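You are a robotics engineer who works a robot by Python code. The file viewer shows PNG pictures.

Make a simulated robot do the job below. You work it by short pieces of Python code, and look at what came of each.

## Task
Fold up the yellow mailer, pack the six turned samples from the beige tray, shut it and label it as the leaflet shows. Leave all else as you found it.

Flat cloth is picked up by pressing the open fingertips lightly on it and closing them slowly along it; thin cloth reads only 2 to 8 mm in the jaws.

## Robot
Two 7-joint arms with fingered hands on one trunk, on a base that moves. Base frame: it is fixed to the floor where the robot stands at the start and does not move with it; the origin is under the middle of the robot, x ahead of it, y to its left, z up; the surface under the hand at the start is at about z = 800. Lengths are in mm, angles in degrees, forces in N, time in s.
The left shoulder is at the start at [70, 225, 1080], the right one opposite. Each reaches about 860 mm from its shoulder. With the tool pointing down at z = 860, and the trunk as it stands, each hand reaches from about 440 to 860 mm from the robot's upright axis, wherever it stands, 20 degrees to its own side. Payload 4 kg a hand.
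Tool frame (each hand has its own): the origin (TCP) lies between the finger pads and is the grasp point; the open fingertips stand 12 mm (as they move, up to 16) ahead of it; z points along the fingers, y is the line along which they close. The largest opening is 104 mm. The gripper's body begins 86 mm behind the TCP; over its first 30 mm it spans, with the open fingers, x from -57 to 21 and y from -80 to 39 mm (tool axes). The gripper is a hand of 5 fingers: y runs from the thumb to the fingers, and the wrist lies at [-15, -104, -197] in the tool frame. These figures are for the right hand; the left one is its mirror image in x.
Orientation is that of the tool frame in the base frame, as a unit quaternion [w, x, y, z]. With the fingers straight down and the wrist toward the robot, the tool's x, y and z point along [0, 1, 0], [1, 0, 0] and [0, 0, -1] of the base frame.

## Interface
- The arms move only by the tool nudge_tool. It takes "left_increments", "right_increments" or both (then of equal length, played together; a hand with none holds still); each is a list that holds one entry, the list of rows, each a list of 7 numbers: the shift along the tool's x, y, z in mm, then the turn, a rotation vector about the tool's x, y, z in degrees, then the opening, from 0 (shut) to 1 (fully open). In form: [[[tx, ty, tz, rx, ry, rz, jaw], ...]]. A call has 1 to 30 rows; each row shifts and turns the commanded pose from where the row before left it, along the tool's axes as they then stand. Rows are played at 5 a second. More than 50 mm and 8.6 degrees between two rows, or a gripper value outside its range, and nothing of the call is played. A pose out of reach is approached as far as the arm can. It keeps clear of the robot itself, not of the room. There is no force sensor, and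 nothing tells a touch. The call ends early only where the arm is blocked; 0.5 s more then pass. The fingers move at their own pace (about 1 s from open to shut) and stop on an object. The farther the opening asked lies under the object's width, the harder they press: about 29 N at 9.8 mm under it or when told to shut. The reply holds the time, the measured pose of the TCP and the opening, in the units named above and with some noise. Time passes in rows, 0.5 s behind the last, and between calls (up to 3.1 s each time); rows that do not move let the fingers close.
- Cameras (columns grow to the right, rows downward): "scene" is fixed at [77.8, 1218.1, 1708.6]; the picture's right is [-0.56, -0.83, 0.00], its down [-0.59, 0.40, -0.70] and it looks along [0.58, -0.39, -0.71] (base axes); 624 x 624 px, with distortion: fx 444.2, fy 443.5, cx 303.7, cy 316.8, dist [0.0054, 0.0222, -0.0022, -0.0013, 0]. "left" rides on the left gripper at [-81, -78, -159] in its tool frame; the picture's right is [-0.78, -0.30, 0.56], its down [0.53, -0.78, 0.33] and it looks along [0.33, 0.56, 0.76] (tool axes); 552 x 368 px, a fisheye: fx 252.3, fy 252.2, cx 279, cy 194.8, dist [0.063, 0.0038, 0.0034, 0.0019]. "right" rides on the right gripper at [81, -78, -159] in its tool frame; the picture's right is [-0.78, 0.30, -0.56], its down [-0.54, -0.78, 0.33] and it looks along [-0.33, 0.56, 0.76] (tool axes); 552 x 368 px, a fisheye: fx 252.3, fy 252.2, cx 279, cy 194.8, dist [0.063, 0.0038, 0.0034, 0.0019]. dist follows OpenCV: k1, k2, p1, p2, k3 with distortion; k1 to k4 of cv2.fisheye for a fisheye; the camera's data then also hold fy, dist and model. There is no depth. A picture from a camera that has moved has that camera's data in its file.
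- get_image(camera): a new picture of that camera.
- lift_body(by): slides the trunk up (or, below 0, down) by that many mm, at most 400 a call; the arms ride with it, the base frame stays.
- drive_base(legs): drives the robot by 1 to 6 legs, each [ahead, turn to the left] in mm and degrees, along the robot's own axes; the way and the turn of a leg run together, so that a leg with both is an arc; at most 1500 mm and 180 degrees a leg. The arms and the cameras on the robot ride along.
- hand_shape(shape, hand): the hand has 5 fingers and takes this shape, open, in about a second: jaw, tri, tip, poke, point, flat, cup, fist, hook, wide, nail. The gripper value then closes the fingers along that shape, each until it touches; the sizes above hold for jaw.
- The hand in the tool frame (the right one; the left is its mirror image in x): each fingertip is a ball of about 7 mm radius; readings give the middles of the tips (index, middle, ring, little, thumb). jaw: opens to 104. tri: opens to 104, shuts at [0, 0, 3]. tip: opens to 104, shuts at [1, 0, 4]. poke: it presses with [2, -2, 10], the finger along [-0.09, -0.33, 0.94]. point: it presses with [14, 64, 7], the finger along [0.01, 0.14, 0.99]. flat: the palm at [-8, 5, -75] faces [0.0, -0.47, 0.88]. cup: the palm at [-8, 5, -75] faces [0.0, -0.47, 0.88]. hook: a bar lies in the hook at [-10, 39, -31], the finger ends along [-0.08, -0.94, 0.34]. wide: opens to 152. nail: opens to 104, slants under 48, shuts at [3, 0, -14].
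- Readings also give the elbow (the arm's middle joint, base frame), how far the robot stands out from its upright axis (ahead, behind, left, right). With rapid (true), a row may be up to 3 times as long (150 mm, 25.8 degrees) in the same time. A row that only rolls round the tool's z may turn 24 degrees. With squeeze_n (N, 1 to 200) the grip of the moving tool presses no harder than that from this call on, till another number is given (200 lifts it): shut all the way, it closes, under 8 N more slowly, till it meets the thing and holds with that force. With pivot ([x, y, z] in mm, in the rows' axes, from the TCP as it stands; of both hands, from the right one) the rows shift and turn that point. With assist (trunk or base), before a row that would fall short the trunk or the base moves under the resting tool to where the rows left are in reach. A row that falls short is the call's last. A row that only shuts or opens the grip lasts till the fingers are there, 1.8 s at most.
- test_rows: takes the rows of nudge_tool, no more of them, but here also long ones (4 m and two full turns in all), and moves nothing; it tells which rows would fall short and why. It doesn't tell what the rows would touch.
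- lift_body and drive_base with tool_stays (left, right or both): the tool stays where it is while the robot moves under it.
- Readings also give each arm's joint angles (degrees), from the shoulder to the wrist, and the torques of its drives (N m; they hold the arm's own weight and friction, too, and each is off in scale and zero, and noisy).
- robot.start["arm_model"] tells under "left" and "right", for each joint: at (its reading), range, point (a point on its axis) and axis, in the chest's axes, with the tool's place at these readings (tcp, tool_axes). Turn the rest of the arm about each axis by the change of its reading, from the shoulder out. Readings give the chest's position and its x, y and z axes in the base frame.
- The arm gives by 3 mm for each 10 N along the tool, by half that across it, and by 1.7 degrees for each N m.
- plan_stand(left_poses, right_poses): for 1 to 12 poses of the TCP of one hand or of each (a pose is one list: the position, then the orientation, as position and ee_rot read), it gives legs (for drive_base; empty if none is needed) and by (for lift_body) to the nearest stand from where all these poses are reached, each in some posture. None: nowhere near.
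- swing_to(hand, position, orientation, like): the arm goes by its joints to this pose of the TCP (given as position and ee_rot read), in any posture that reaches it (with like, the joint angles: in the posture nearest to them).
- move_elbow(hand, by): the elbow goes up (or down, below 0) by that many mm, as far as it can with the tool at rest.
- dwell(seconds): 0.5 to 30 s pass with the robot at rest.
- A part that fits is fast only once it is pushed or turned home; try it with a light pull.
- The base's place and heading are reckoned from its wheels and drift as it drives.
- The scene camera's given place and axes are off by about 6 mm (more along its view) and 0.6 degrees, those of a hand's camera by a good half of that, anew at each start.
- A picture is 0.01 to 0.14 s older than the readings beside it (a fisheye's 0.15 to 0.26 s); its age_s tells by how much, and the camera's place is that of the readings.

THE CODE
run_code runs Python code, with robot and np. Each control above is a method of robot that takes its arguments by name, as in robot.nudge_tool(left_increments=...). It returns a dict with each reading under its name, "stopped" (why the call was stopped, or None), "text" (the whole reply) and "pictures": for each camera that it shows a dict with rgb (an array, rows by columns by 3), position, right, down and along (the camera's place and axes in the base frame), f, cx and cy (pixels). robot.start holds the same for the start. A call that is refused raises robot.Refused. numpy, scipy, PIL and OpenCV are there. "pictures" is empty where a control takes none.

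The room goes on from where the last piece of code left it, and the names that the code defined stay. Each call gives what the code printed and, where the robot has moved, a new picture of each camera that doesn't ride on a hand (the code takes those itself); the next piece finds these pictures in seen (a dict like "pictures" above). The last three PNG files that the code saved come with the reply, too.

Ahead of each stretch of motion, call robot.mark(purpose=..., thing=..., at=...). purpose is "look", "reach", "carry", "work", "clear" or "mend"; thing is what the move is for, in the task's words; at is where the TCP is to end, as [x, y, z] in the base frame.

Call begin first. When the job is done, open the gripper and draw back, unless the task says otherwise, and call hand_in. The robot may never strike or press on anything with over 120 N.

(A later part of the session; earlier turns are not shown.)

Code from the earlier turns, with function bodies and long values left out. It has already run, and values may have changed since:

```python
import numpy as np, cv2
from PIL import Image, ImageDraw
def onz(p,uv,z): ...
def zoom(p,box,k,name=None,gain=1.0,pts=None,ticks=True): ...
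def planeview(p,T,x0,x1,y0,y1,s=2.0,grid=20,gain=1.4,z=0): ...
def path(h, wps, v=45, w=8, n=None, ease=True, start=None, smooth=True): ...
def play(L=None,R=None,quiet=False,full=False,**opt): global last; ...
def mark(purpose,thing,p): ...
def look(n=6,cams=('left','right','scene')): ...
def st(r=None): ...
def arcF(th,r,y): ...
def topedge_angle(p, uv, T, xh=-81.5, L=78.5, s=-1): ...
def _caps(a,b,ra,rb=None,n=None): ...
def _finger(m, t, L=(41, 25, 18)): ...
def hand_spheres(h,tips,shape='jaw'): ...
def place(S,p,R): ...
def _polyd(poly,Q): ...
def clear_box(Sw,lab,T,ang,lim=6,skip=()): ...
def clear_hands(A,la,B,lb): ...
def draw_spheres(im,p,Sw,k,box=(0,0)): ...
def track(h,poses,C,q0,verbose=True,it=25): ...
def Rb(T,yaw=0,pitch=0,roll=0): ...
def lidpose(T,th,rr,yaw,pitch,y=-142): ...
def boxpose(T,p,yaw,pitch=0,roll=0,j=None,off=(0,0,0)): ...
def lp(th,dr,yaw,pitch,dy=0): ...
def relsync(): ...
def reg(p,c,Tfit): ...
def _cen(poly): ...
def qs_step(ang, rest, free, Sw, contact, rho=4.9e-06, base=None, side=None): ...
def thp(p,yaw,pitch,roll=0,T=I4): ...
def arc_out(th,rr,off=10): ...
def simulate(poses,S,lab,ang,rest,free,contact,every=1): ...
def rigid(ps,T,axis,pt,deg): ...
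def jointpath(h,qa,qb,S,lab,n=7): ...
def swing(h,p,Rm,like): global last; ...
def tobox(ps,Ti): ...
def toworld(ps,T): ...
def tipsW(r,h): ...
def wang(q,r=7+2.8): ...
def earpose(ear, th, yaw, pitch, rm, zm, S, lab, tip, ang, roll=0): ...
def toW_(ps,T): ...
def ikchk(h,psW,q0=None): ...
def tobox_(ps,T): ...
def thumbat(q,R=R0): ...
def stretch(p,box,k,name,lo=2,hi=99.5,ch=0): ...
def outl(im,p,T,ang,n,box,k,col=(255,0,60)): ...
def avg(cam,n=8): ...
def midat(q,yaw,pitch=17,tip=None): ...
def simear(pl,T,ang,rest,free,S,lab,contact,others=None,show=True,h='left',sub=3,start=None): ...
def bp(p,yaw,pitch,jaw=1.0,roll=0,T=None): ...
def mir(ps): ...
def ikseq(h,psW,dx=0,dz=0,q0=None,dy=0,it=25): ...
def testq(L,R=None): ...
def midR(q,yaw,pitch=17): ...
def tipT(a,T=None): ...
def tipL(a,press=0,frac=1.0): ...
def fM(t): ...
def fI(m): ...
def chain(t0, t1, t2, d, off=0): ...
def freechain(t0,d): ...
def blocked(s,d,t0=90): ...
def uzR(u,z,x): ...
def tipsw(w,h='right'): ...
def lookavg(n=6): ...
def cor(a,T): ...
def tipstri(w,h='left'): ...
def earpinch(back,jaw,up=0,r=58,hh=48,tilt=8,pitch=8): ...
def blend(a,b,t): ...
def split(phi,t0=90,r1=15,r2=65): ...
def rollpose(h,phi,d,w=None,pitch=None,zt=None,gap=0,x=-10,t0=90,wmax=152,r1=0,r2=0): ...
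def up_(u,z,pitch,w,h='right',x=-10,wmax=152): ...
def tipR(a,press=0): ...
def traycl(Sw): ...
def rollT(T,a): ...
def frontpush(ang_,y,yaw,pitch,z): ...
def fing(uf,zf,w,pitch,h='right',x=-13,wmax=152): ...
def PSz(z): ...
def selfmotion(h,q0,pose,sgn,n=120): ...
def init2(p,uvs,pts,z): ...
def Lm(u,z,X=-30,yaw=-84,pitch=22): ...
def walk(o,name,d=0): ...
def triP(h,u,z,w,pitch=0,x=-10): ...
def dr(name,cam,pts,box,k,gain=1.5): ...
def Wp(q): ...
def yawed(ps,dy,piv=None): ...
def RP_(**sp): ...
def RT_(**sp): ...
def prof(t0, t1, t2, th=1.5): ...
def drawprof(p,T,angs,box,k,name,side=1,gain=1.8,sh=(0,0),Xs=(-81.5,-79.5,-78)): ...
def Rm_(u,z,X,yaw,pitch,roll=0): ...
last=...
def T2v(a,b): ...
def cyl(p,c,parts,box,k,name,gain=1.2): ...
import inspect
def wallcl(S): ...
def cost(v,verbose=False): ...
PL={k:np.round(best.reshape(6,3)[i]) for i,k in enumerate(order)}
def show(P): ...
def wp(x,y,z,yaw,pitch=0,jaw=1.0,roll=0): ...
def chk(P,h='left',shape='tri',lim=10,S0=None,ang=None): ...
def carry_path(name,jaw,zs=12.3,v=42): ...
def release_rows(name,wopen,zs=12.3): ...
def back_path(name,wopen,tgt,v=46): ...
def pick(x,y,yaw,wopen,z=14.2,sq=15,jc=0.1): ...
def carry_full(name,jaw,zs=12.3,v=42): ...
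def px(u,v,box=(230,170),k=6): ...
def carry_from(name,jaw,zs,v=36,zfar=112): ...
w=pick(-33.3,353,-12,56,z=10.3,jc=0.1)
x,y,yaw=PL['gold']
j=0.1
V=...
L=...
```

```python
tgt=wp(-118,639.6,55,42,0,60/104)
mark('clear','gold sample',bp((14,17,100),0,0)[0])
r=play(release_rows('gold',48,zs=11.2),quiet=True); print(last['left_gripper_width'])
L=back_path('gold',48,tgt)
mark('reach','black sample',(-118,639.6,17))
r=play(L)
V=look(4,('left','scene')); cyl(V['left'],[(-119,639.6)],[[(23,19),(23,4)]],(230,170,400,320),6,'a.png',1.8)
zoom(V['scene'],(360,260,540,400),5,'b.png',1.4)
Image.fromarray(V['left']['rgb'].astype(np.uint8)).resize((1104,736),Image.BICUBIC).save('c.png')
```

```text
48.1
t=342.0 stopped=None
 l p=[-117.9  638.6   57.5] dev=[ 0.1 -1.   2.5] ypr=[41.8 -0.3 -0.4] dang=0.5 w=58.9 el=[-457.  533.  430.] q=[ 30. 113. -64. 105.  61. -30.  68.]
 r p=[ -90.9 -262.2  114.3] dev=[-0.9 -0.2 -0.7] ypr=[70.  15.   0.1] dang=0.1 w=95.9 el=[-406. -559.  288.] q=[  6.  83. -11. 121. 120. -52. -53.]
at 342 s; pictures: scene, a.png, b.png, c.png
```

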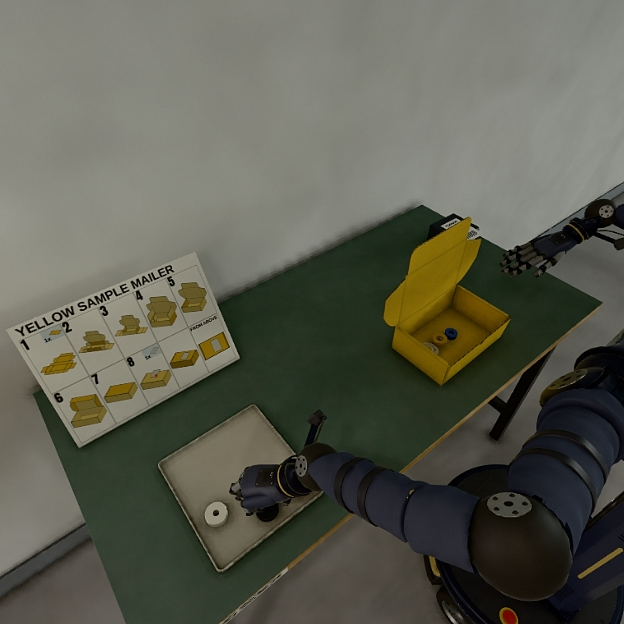

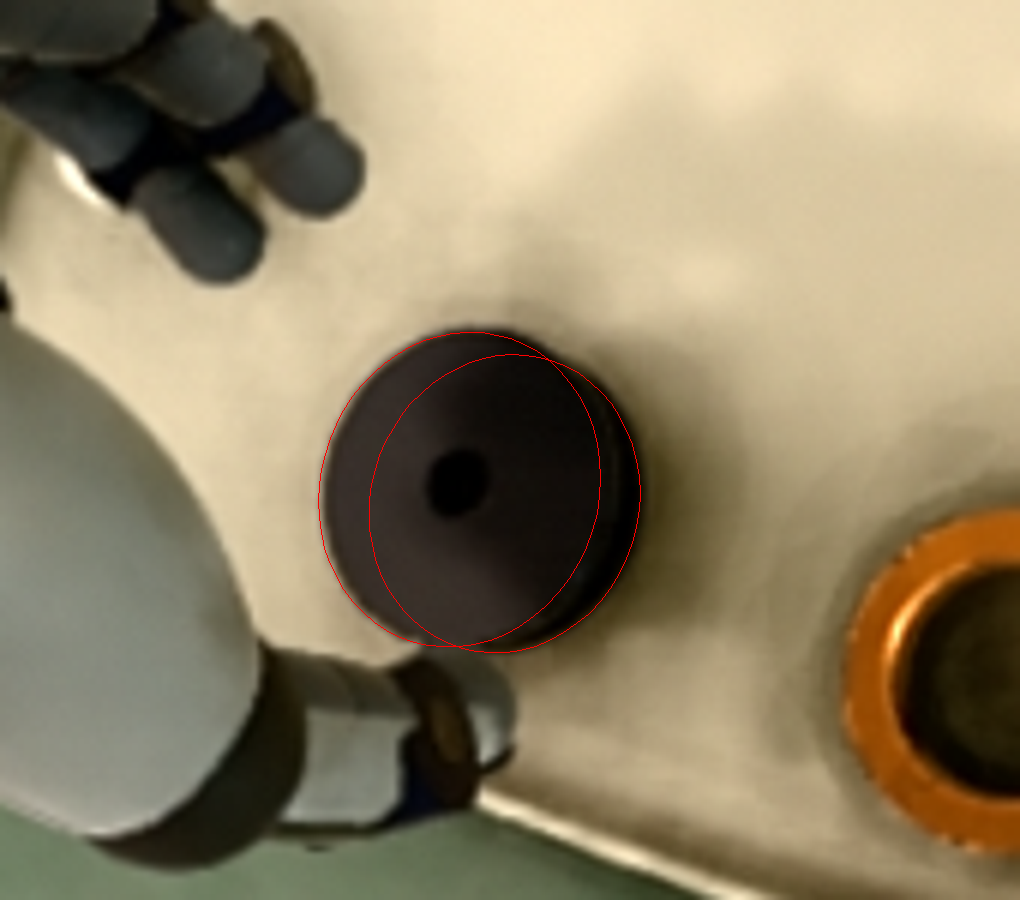

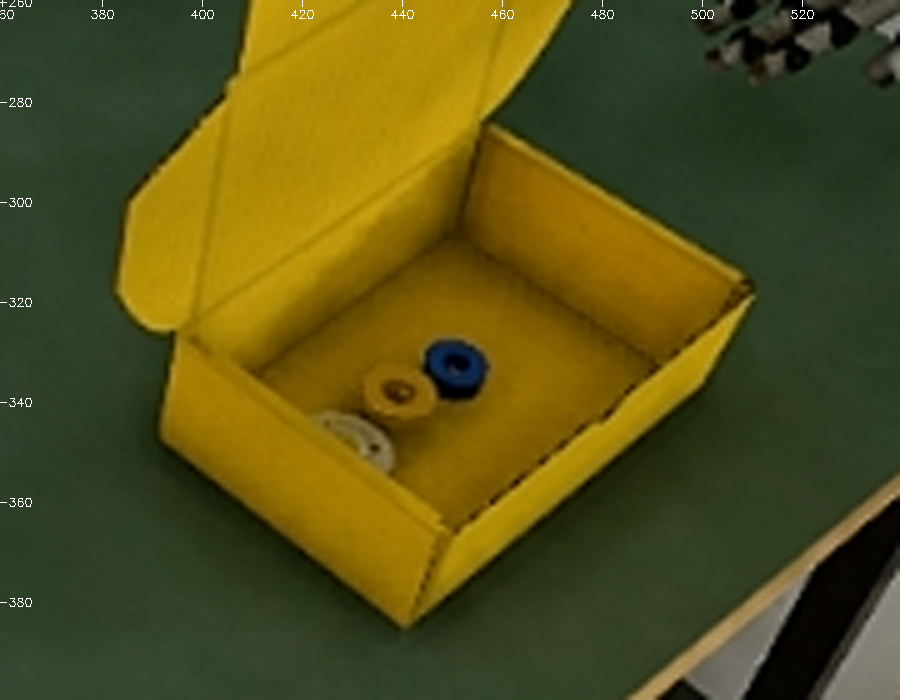

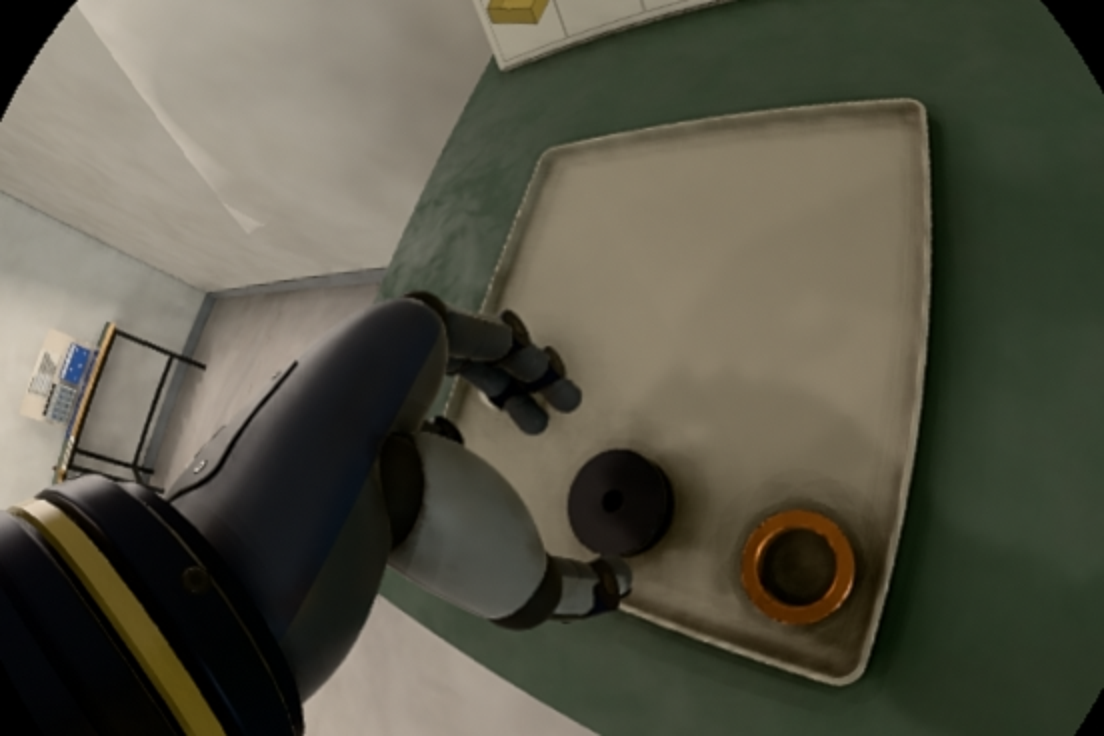

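```python
VB=look(10,('left',))['left']
zoom(VB,(275,215,350,290),12,'a.png',4.0)
pv=planeview(VB,(-180,-80),(515,615),z=14,res=8) if False else None
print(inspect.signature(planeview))
zoom(VB,(355,240,465,355),9,'b.png',1.6)
```

```text
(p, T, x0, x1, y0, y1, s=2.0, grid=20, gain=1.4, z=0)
at 342 s; pictures: a.png, b.png
```

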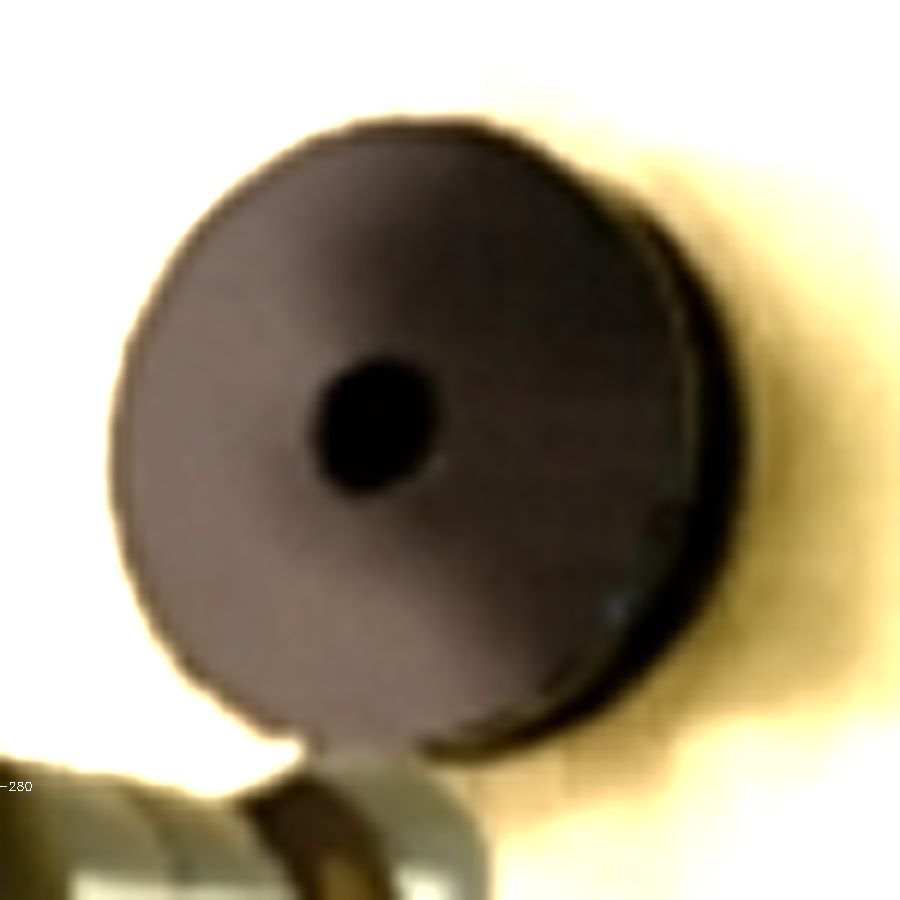

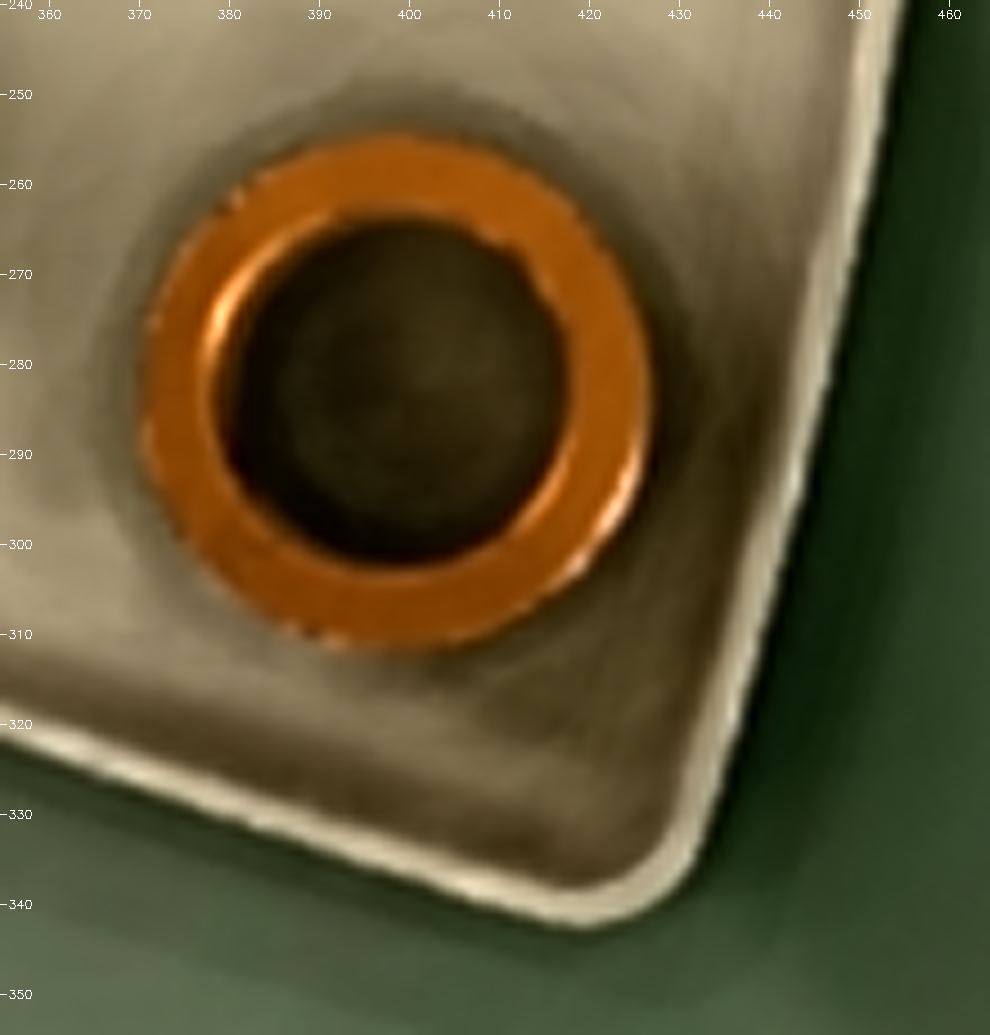

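```python
w=pick(-118.7,640.5,42,60,z=12.5,jc=0.15)
V=look(2,('left',)); zoom(V['left'],(245,195,345,295),7,'a.png',2.2)
if w>30:
    x,y,yaw=PL['black']; mark('carry','black sample',bp((x,y,13),0,0)[0])
    L=path('left',[wp(-118,640,38,42,0,0.15),wp(-110,612,72,36,0,0.15)],v=22)
    r=play(L); print(last['left_gripper_width'],last['left_fingertips'])
    V=look(2,('left',)); zoom(V['left'],(245,195,345,295),7,'b.png',2.2)
```

```text
t=344.1 stopped=None
 l p=[-116.6  639.5   15.9] dev=[ 2.1 -1.   3.4] ypr=[41.7 -0.1 -0.3] dang=0.4 w=37.0 el=[-447.  541.  408.] q=[ 30. 109. -69. 103.  52. -28.  75.]
 r p=[ -91.1 -262.6  114.2] dev=[-1.1 -0.6 -0.8] ypr=[70.  15.   0.1] dang=0.1 w=95.9 el=[-406. -559.  288.] q=[  6.  83. -11. 121. 120. -52. -53.]
37.0 [[-9.1, 23.3, 5.9], [9.2, 26.4, 4.3], [24.9, -6.9, -54.7], [35.7, -8.0, -62.1], [1.0, -32.2, 4.3]]
t=345.7 stopped=None
 l p=[-111.5  612.7   73.6] dev=[-1.5  0.7  1.6] ypr=[36.1 -0.2 -0.1] dang=0.3 w=36.1 el=[-462.  527.  442.] q=[ 29. 116. -62. 109.  64. -30.  64.]
 r p=[ -90.8 -262.1  114.4] dev=[-0.8 -0.1 -0.6] ypr=[70.  15.   0.1] dang=0.1 w=95.9 el=[-406. -559.  288.] q=[  6.  83. -11. 121. 120. -52. -53.]
36.1 [[-9.6, 22.8, 3.9], [8.2, 24.2, 3.9], [25.5, -5.1, -64.9], [36.6, -5.9, -70.7], [0.6, -28.3, 3.0]]
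at 346 s; pictures: scene, a.png, b.png
```

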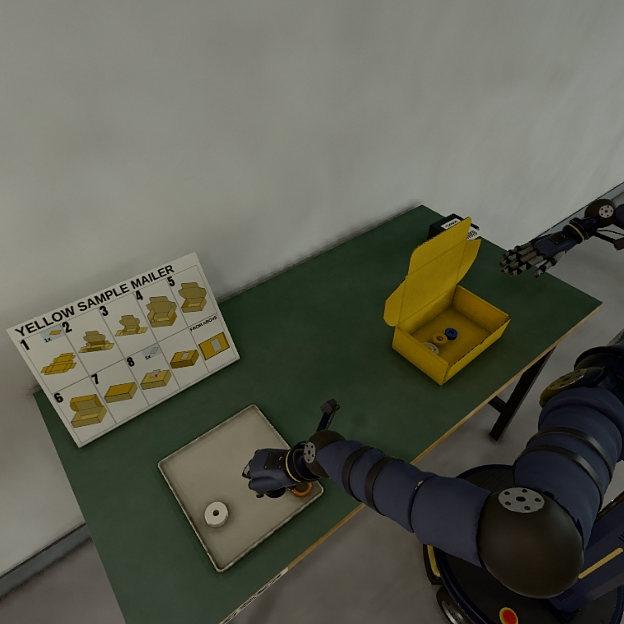

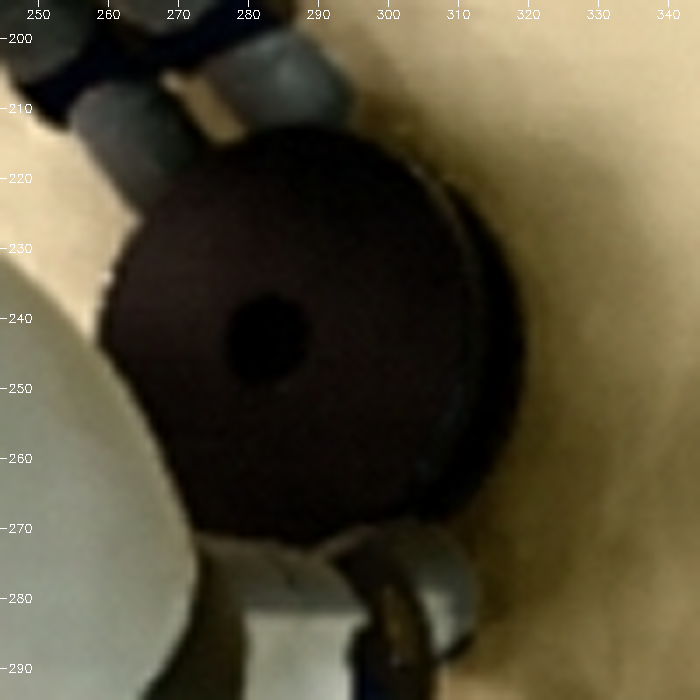

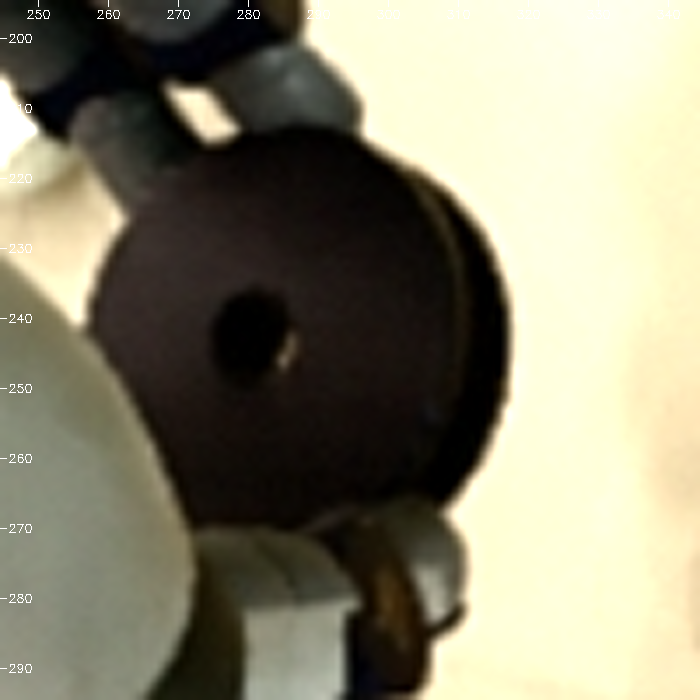

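```python
HELD=36; PL['black']=np.array([-32,31,-73.])
L=carry_from('black',0.15,11.3,v=40,zfar=116); print(chk(L),ikseq('left',L),len(L))
if testq(L):
    r=play(L); print(last['left_gripper_width'],last['left_fingertips'])
    V=look(3,('left',)); zoom(V['left'],(180,130,400,340),5,'a.png',1.5)
```

```text
{} (array([ 97,  32,  73,   8,  87,  44, 110]), np.float64(0.0), array([ 55,  42, -73, 122,  61, -60,   5]), array([-196.,  427.,  184.])) 21
OK
t=350.3 stopped=None
 l p=[-81.8  28.6  16. ] dev=[-0.9 -0.4  3.2] ypr=[-71.3   0.1  -0.1] dang=0.2 w=35.8 el=[-223.  408.  128.] q=[ 40.  37. -56. 122.  58. -71.  -3.]
 r p=[ -90.8 -262.4  114.2] dev=[-0.8 -0.4 -0.8] ypr=[70.  15.   0.1] dang=0.1 w=95.9 el=[-406. -559.  288.] q=[  6.  83. -11. 121. 121. -52. -53.]
35.8 [[-9.6, 22.8, 3.9], [8.2, 24.2, 3.9], [25.5, -4.4, -66.7], [37.3, -5.9, -71.4], [0.8, -28.7, 2.9]]
at 350 s; pictures: scene, a.png
```

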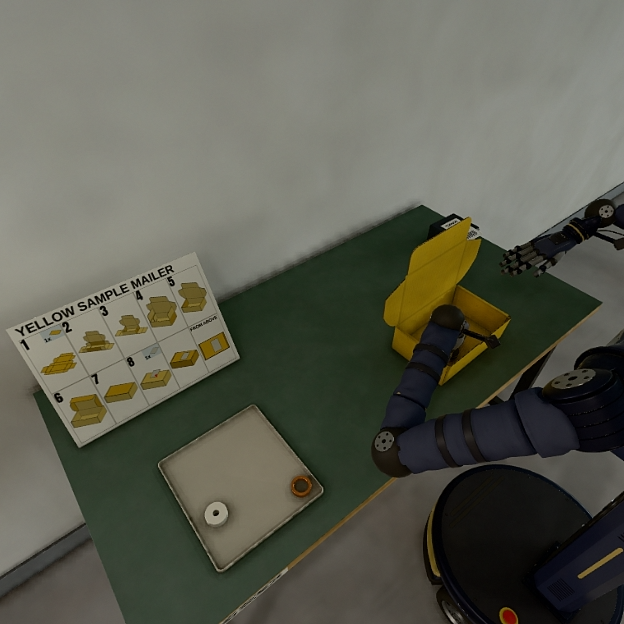

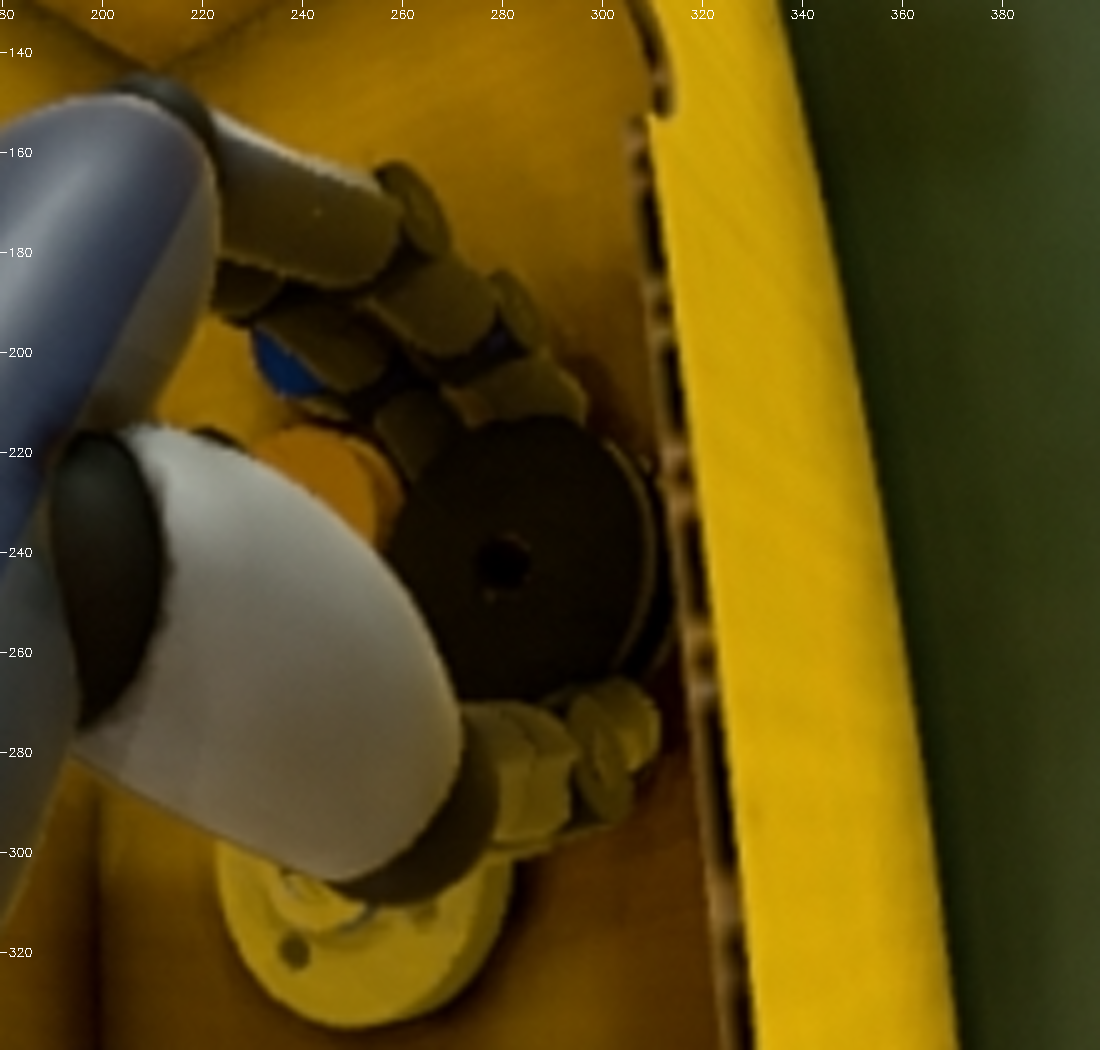

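```python
HELD=0
tgt=wp(-66,725.5,55,28,0,58/104)
L=back_path('black',55,tgt); print(chk(L),ikseq('left',L+[wp(-66,725.5,14,28)]),len(L))
if testq(L):
    mark('clear','black sample',bp((-32,31,100),0,0)[0])
    r=play(release_rows('black',55,zs=11.2),quiet=True); print(last['left_gripper_width'])
    L=back_path('black',55,tgt)
    mark('reach','white sample',(-66,725.5,16))
    r=play(L)
    V=look(4,('left','scene')); cyl(V['left'],[(-66,725.5)],[[(22,17),(22,4)]],(230,170,400,320),6,'a.png',1.1)
    zoom(V['scene'],(360,260,540,400),5,'b.png',1.4)
```

```text
{} (array([104,  40,  72,   9,  64,  44, 160]), np.float64(0.0), array([ 46,  96, -75,  72, 100, -28,   6]), array([-413.,  553.,  340.])) 22
OK
55.1
t=356.7 stopped=None
 l p=[-66.5 725.8  54.7] dev=[-0.5  0.3 -0.3] ypr=[27.8  0.1 -0.2] dang=0.3 w=57.1 el=[-418.  550.  372.] q=[ 26. 100. -54.  74. 106. -29.   4.]
 r p=[ -90.9 -262.3  114.3] dev=[-0.9 -0.3 -0.7] ypr=[70.  15.   0.1] dang=0.1 w=95.9 el=[-406. -559.  288.] q=[  6.  83. -11. 121. 121. -52. -53.]
at 357 s; pictures: scene, a.png, b.png
```

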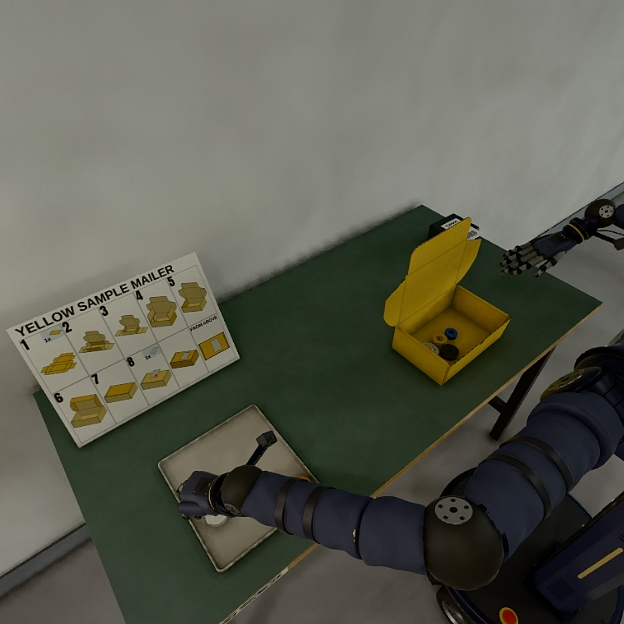

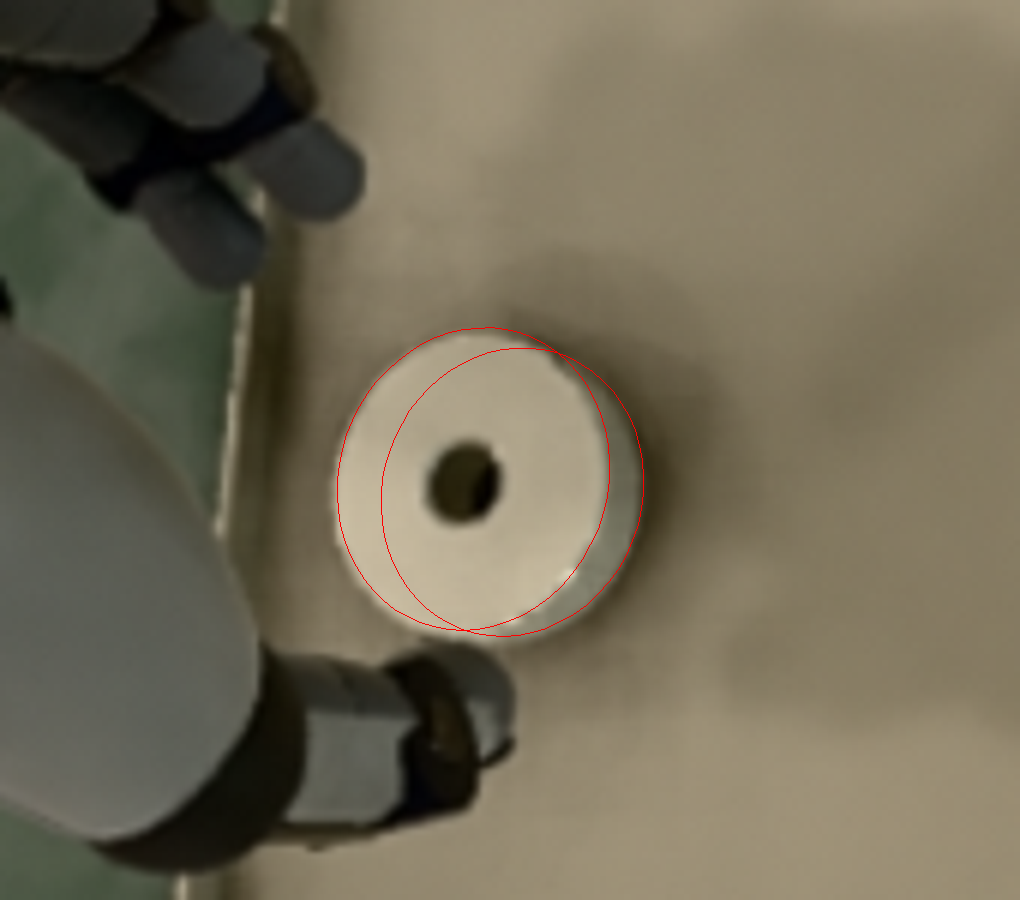

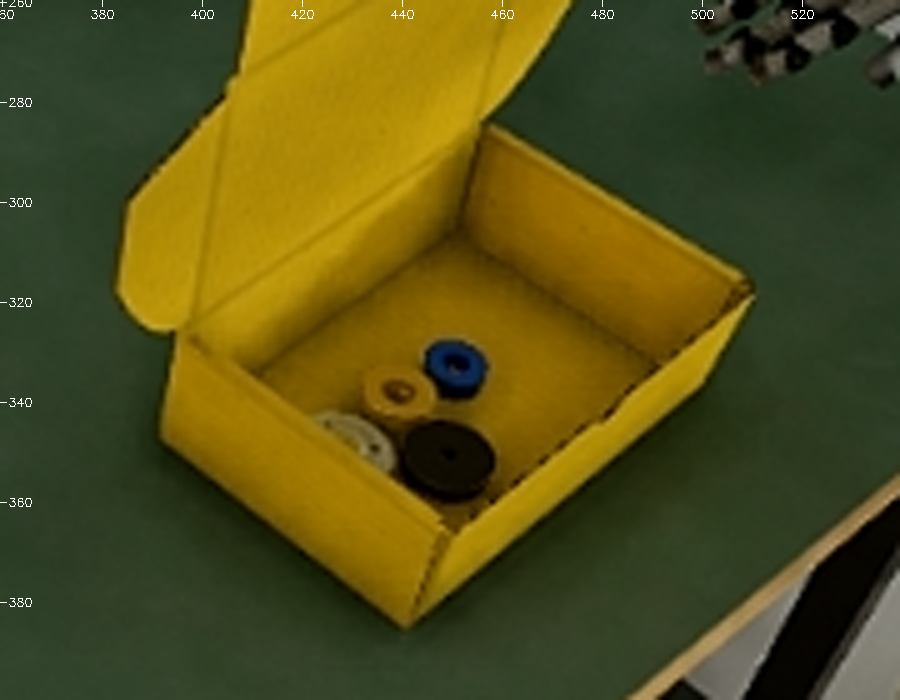

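```python
w=pick(-66.5,725.6,28,58,z=14.5,jc=0.15)
t=np.array(last['left_fingertips']); span=(t[0,1]+t[1,1])/2-t[4,1]; print(span)
V=look(2,('left',)); zoom(V['left'],(245,195,345,295),7,'b.png',1.2)
HELD=38
L=carry_full('white',0.15,zs=12.3); print(chk(L),ikseq('left',L),len(L))
if 48<span<60 and testq(L):
    mark('carry','white sample',L[-1][0]); r=play(L); print(last['left_gripper_width'],last['left_fingertips'])
    V=look(3,('left',)); zoom(V['left'],(130,70,500,368),3,'a.png',1.3)
```

```text
t=359.3 stopped=None
 l p=[-67.5 726.8  15.2] dev=[-1.   1.2  0.7] ypr=[27.8  0.1 -0.1] dang=0.3 w=36.6 el=[-406.  554.  349.] q=[ 25.  97. -57.  72. 106. -25.   3.]
 r p=[ -90.9 -262.2  114.3] dev=[-0.9 -0.2 -0.7] ypr=[70.  15.   0.1] dang=0.1 w=95.9 el=[-406. -559.  288.] q=[  6.  83. -11. 121. 121. -52. -53.]
36.6 [[-8.7, 24.6, 4.0], [9.2, 23.4, 3.9], [24.8, -6.5, -60.7], [36.0, -8.5, -66.1], [0.1, -26.8, 2.7]]
50.8
{} (array([82, 38, 54,  6, 61, 32, 96]), np.float64(0.0), array([ 69,  18, -90, 112,  35, -77,  70]), array([-113.,  302.,  211.])) 28
OK
t=365.3 stopped=None
 l p=[-31.4 -71.4  15.2] dev=[0.3 0.1 1.4] ypr=[-28.2  -0.2  -0.1] dang=0.3 w=35.1 el=[-165.  284.  124.] q=[ 49.  15. -70. 112.  25. -87.  52.]
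 r p=[ -91.1 -262.7  114.3] dev=[-1.1 -0.7 -0.7] ypr=[70.  15.   0.1] dang=0.1 w=95.9 el=[-403. -554.  287.] q=[  5.  83. -11. 121. 121. -51. -53.]
35.1 [[-8.7, 24.6, 4.0], [9.2, 23.4, 3.9], [25.4, -3.8, -66.5], [36.9, -4.3, -71.3], [-0.9, -26.8, 3.8]]
at 365 s; pictures: scene, b.png, a.png
```

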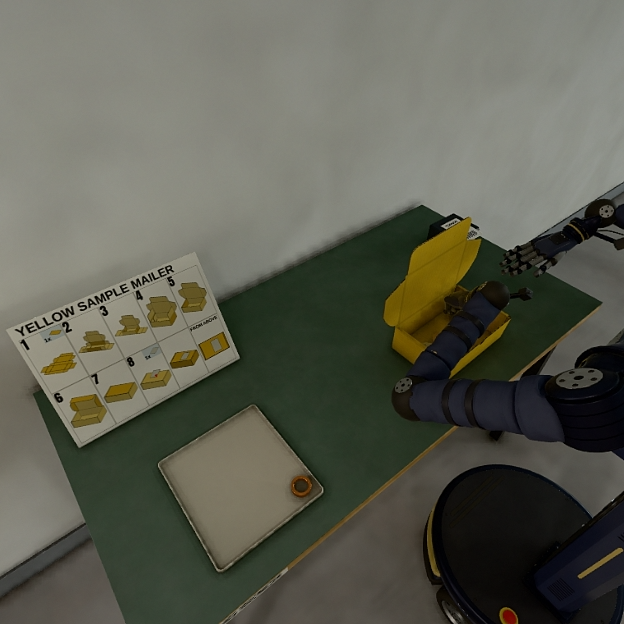

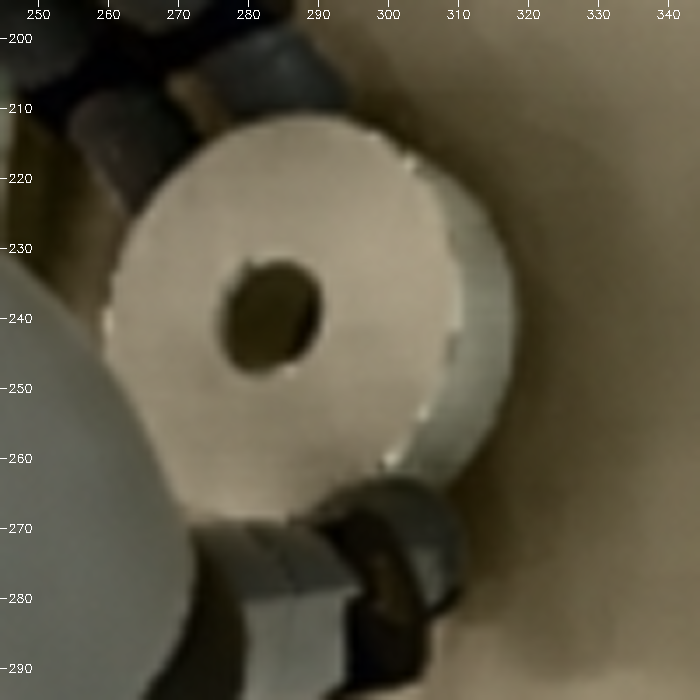

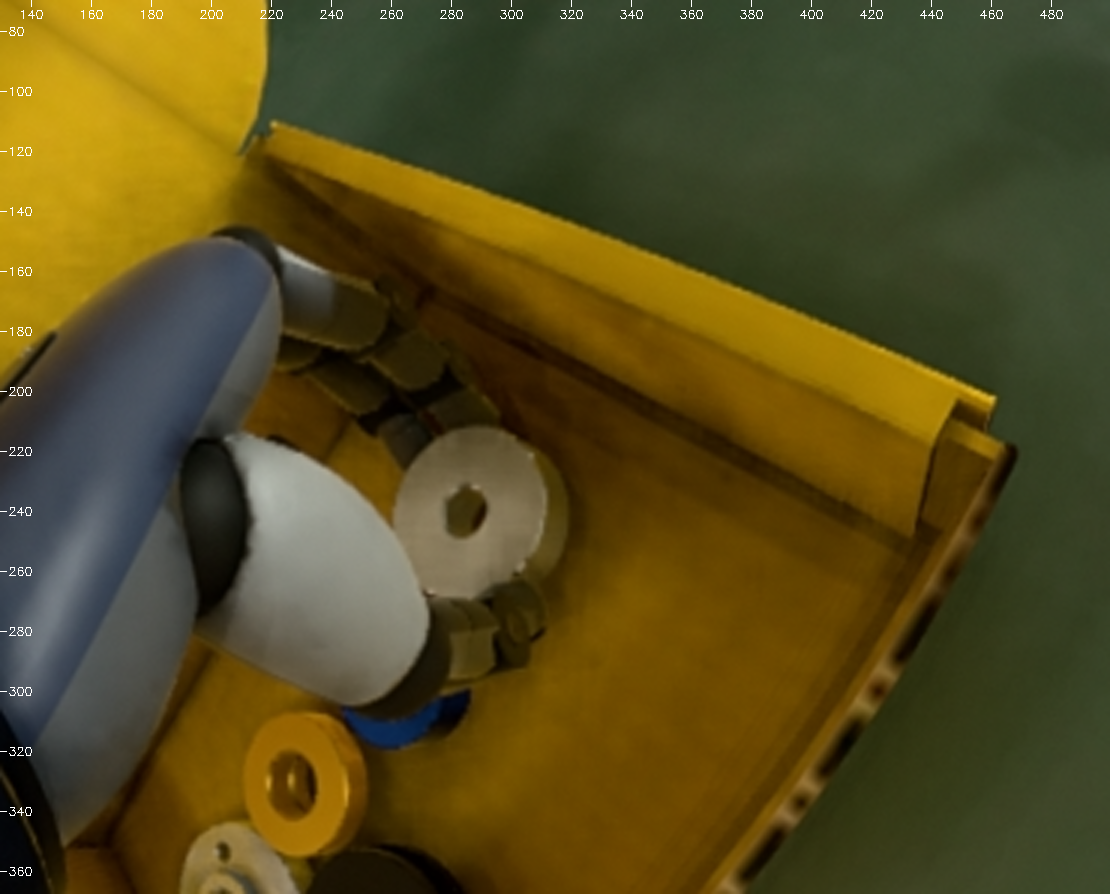

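```python
f=lambda u,v:px(u,v,(355,240),9)
print('cam',VB['position'])
for z in (13,16):
    pts=np.array([onz(VB,f(*q),z)[0] for q in [(140,395),(651,395),(398,134),(398,649)]]); print(z,pts.mean(0),np.linalg.norm(pts[0]-pts[1])/2,np.linalg.norm(pts[2]-pts[3])/2)
print('rim inner',[np.round(onz(VB,f(*q),8)[0],1) for q in [(0,703),(300,803),(560,888),(655,858),(700,700),(780,410),(850,50)]])
print('floor edge',[np.round(onz(VB,f(*q),4)[0],1) for q in [(0,660),(300,750),(520,820),(660,700),(750,410)]])
```

```text
cam [-121.4  531.3  211.7]
13 [-124.5  558.    13. ] 21.32505961531182 21.214706264178183
16 [-124.5  557.6   16. ] 21.003109877310646 20.894422558212835
rim inner [array([-160.1,  584.5,    8. ]), array([-160. ,  556.8,    8. ]), array([-160.2,  534.2,    8. ]), array([-155.7,  527.6,    8. ]), array([-142.6,  527.8,    8. ]), array([-118.6,  527.4,    8. ]), array([-88.9, 527.8,   8. ])]
floor edge [array([-157.2,  586.8,    4. ]), array([-156.4,  558.7,    4. ]), array([-156.5,  539.1,    4. ]), array([-143.8,  530.9,    4. ]), array([-119.1,  529.7,    4. ])]
at 365 s; pictures: none, as the robot has not moved
```

```python
HELD=0
tgt=wp(-124.5,557.8,48,38,0,51/104)
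L=back_path('white',52,tgt); print(chk(L),ikseq('left',L+[wp(-124.5,557.8,14,38)]),len(L))
if testq(L):
    mark('clear','white sample',bp((14,-71,100),0,0)[0])
    r=play(release_rows('white',52,zs=12),quiet=True); print(last['left_gripper_width'])
    L=back_path('white',52,tgt)
    mark('reach','copper ring sample',(-124.5,557.8,16))
    r=play(L); st()
    V=look(4,('left','scene')); cyl(V['left'],[(-124.5,557.8)],[[(21.2,15),(21.2,4)]],(230,170,400,320),6,'a.png',1.1)
    zoom(V['scene'],(360,260,540,400),5,'b.png',1.4)
```

```text
{} (array([ 82,  34,  58,   6, 104,  30,  87]), np.float64(0.0), array([ 45, 109, -80, 118,  39, -39,  85]), array([-466.,  542.,  392.])) 22
OK
52.2
t=371.8 stopped=None
 l p=[-124.   557.5   47.9] dev=[ 0.5 -0.3 -0.1] ypr=[38.   0.3 -0. ] dang=0.3 w=50.7 el=[-457.  531.  437.] q=[ 30. 114. -65. 120.  44. -36.  86.]
 r p=[ -91.1 -262.4  114.2] dev=[-1.1 -0.4 -0.8] ypr=[70.  15.   0.1] dang=0.1 w=95.9 el=[-403. -555.  285.] q=[  5.  83. -11. 121. 120. -51. -53.]
  l cmd [-124.5  557.8   48. ] cam dev [-0.7 -1.  -0.7] rot [ 0.2 -0.   0.1] meas dev [ 0.5 -0.3 -0.1] w 50.7 idx [-8.6, 32.1, 3.8] th [-0.2, -34.2, 2.8] tq [4.12, 14.37, 6.1, 0.1, -0.49, -0.03, 0.1]
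  r cmd [ -90. -262.  115.] cam dev [-1.3 -2.1 -1.1] rot [0.  0.1 0. ] meas dev [-1.1 -0.4 -0.8] w 95.9 idx [11.4, 95.7, -24.2] th [40.7, 56.3, -46.3] tq [4.16, 14.69, 7.07, 0.47, 0.47, 0.38, 0.05]
at 372 s; pictures: scene, a.png, b.png
```

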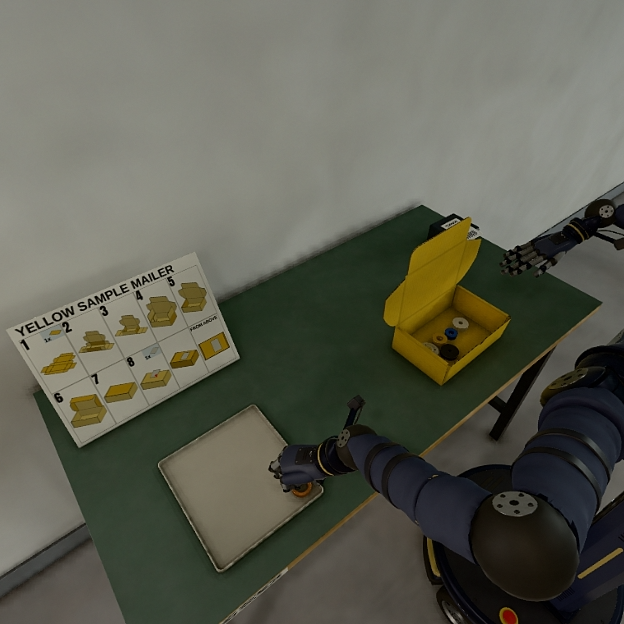

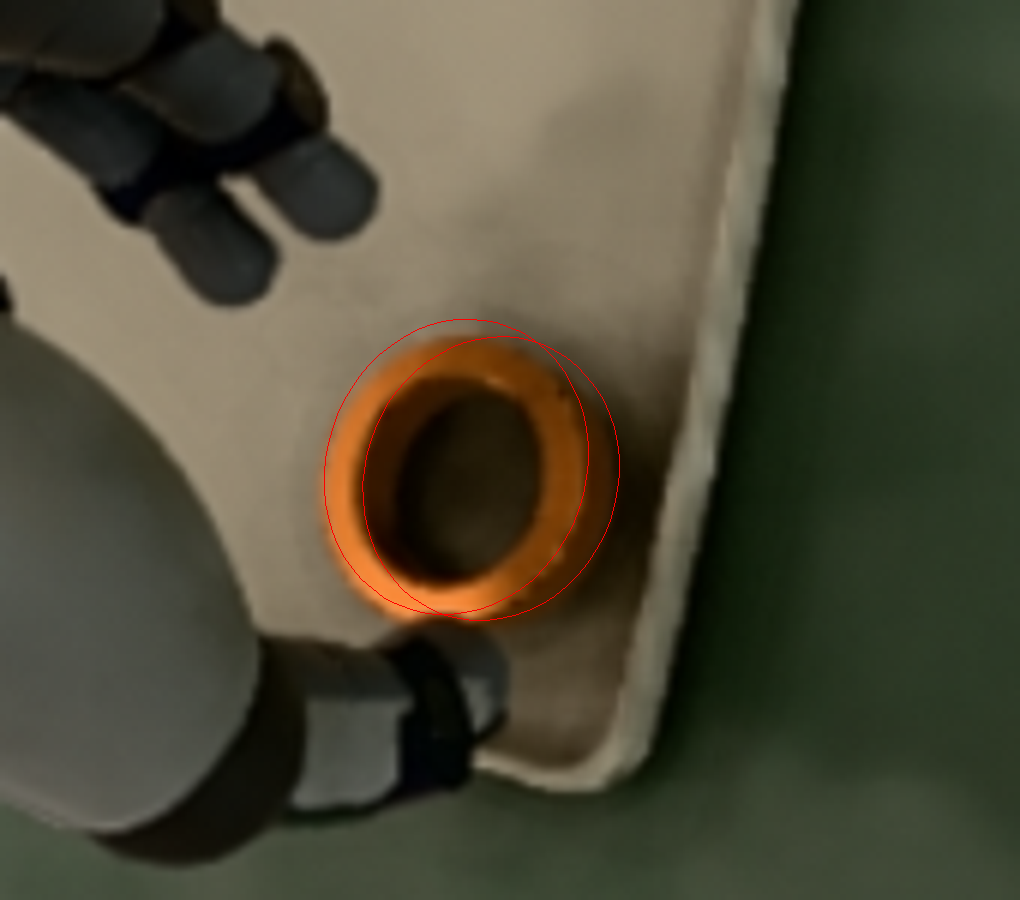

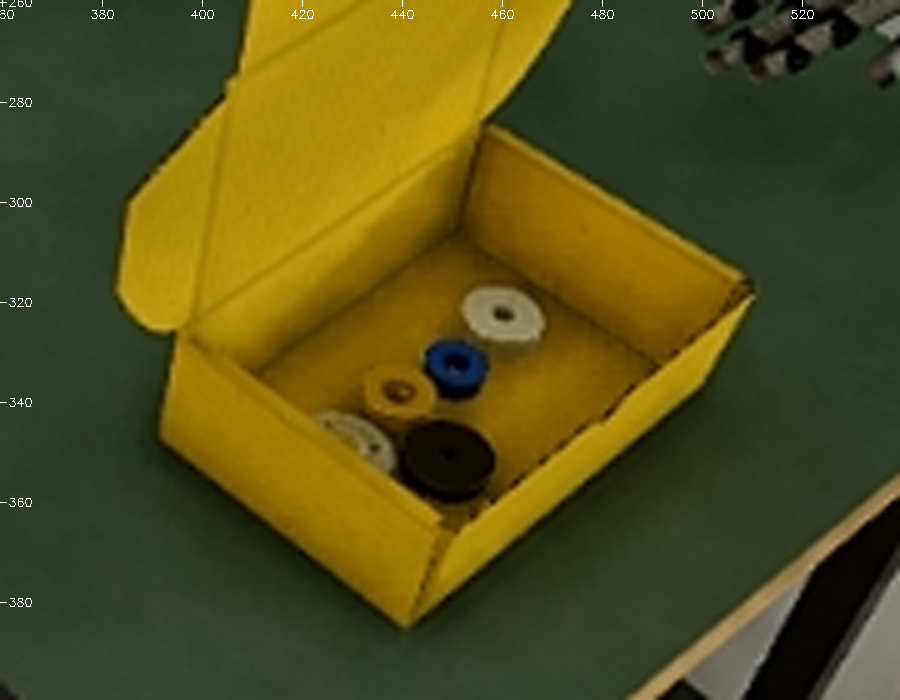

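```python
w=pick(-125.3,557.5,38,48,z=14.6,jc=0.15)
t=np.array(last['left_fingertips']); span=(t[0,1]+t[1,1])/2-t[4,1]; print(span)
V=look(2,('left',)); zoom(V['left'],(245,195,345,295),7,'a.png',1.3)
if 45<span<58:
    x,y,yaw=PL['copper']; mark('carry','copper ring sample',bp((x,y,13),0,0)[0])
    L=path('left',[wp(-125,557.5,40,38,0,0.15),wp(-116,530,72,32,0,0.15)],v=22)
    r=play(L); print(last['left_gripper_width'],last['left_fingertips'])
    V=look(2,('left',)); zoom(V['left'],(245,195,345,295),7,'b.png',1.3)
```

```text
t=373.8 stopped=None
 l p=[-125.2  557.6   15.9] dev=[0.1 0.1 1.3] ypr=[38.   0.2  0.1] dang=0.2 w=35.9 el=[-448.  539.  413.] q=[ 31. 110. -70. 118.  36. -36.  91.]
 r p=[ -91.  -262.2  114.3] dev=[-1.  -0.2 -0.7] ypr=[70.  15.   0.1] dang=0.1 w=95.9 el=[-403. -555.  285.] q=[  5.  83. -11. 121. 120. -51. -53.]
35.9 [[-9.2, 24.1, 3.7], [9.5, 25.8, 2.7], [25.5, -7.4, -60.9], [36.1, -8.2, -66.9], [-1.1, -25.8, 3.4]]
50.75
t=375.4 stopped=None
 l p=[-115.8  528.9   73.9] dev=[ 0.2 -1.1  1.9] ypr=[32.1 -0.2  0.1] dang=0.2 w=35.1 el=[-461.  524.  452.] q=[ 28. 117. -60. 124.  50. -36.  80.]
 r p=[ -90.9 -262.3  114.3] dev=[-0.9 -0.3 -0.7] ypr=[70.  15.   0.1] dang=0.1 w=95.9 el=[-403. -555.  285.] q=[  5.  83. -11. 121. 120. -51. -53.]
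35.1 [[-9.2, 24.1, 3.7], [7.6, 24.7, 3.6], [25.6, -4.0, -65.7], [36.5, -5.3, -71.6], [0.4, -25.0, 3.0]]
at 375 s; pictures: scene, a.png, b.png
```

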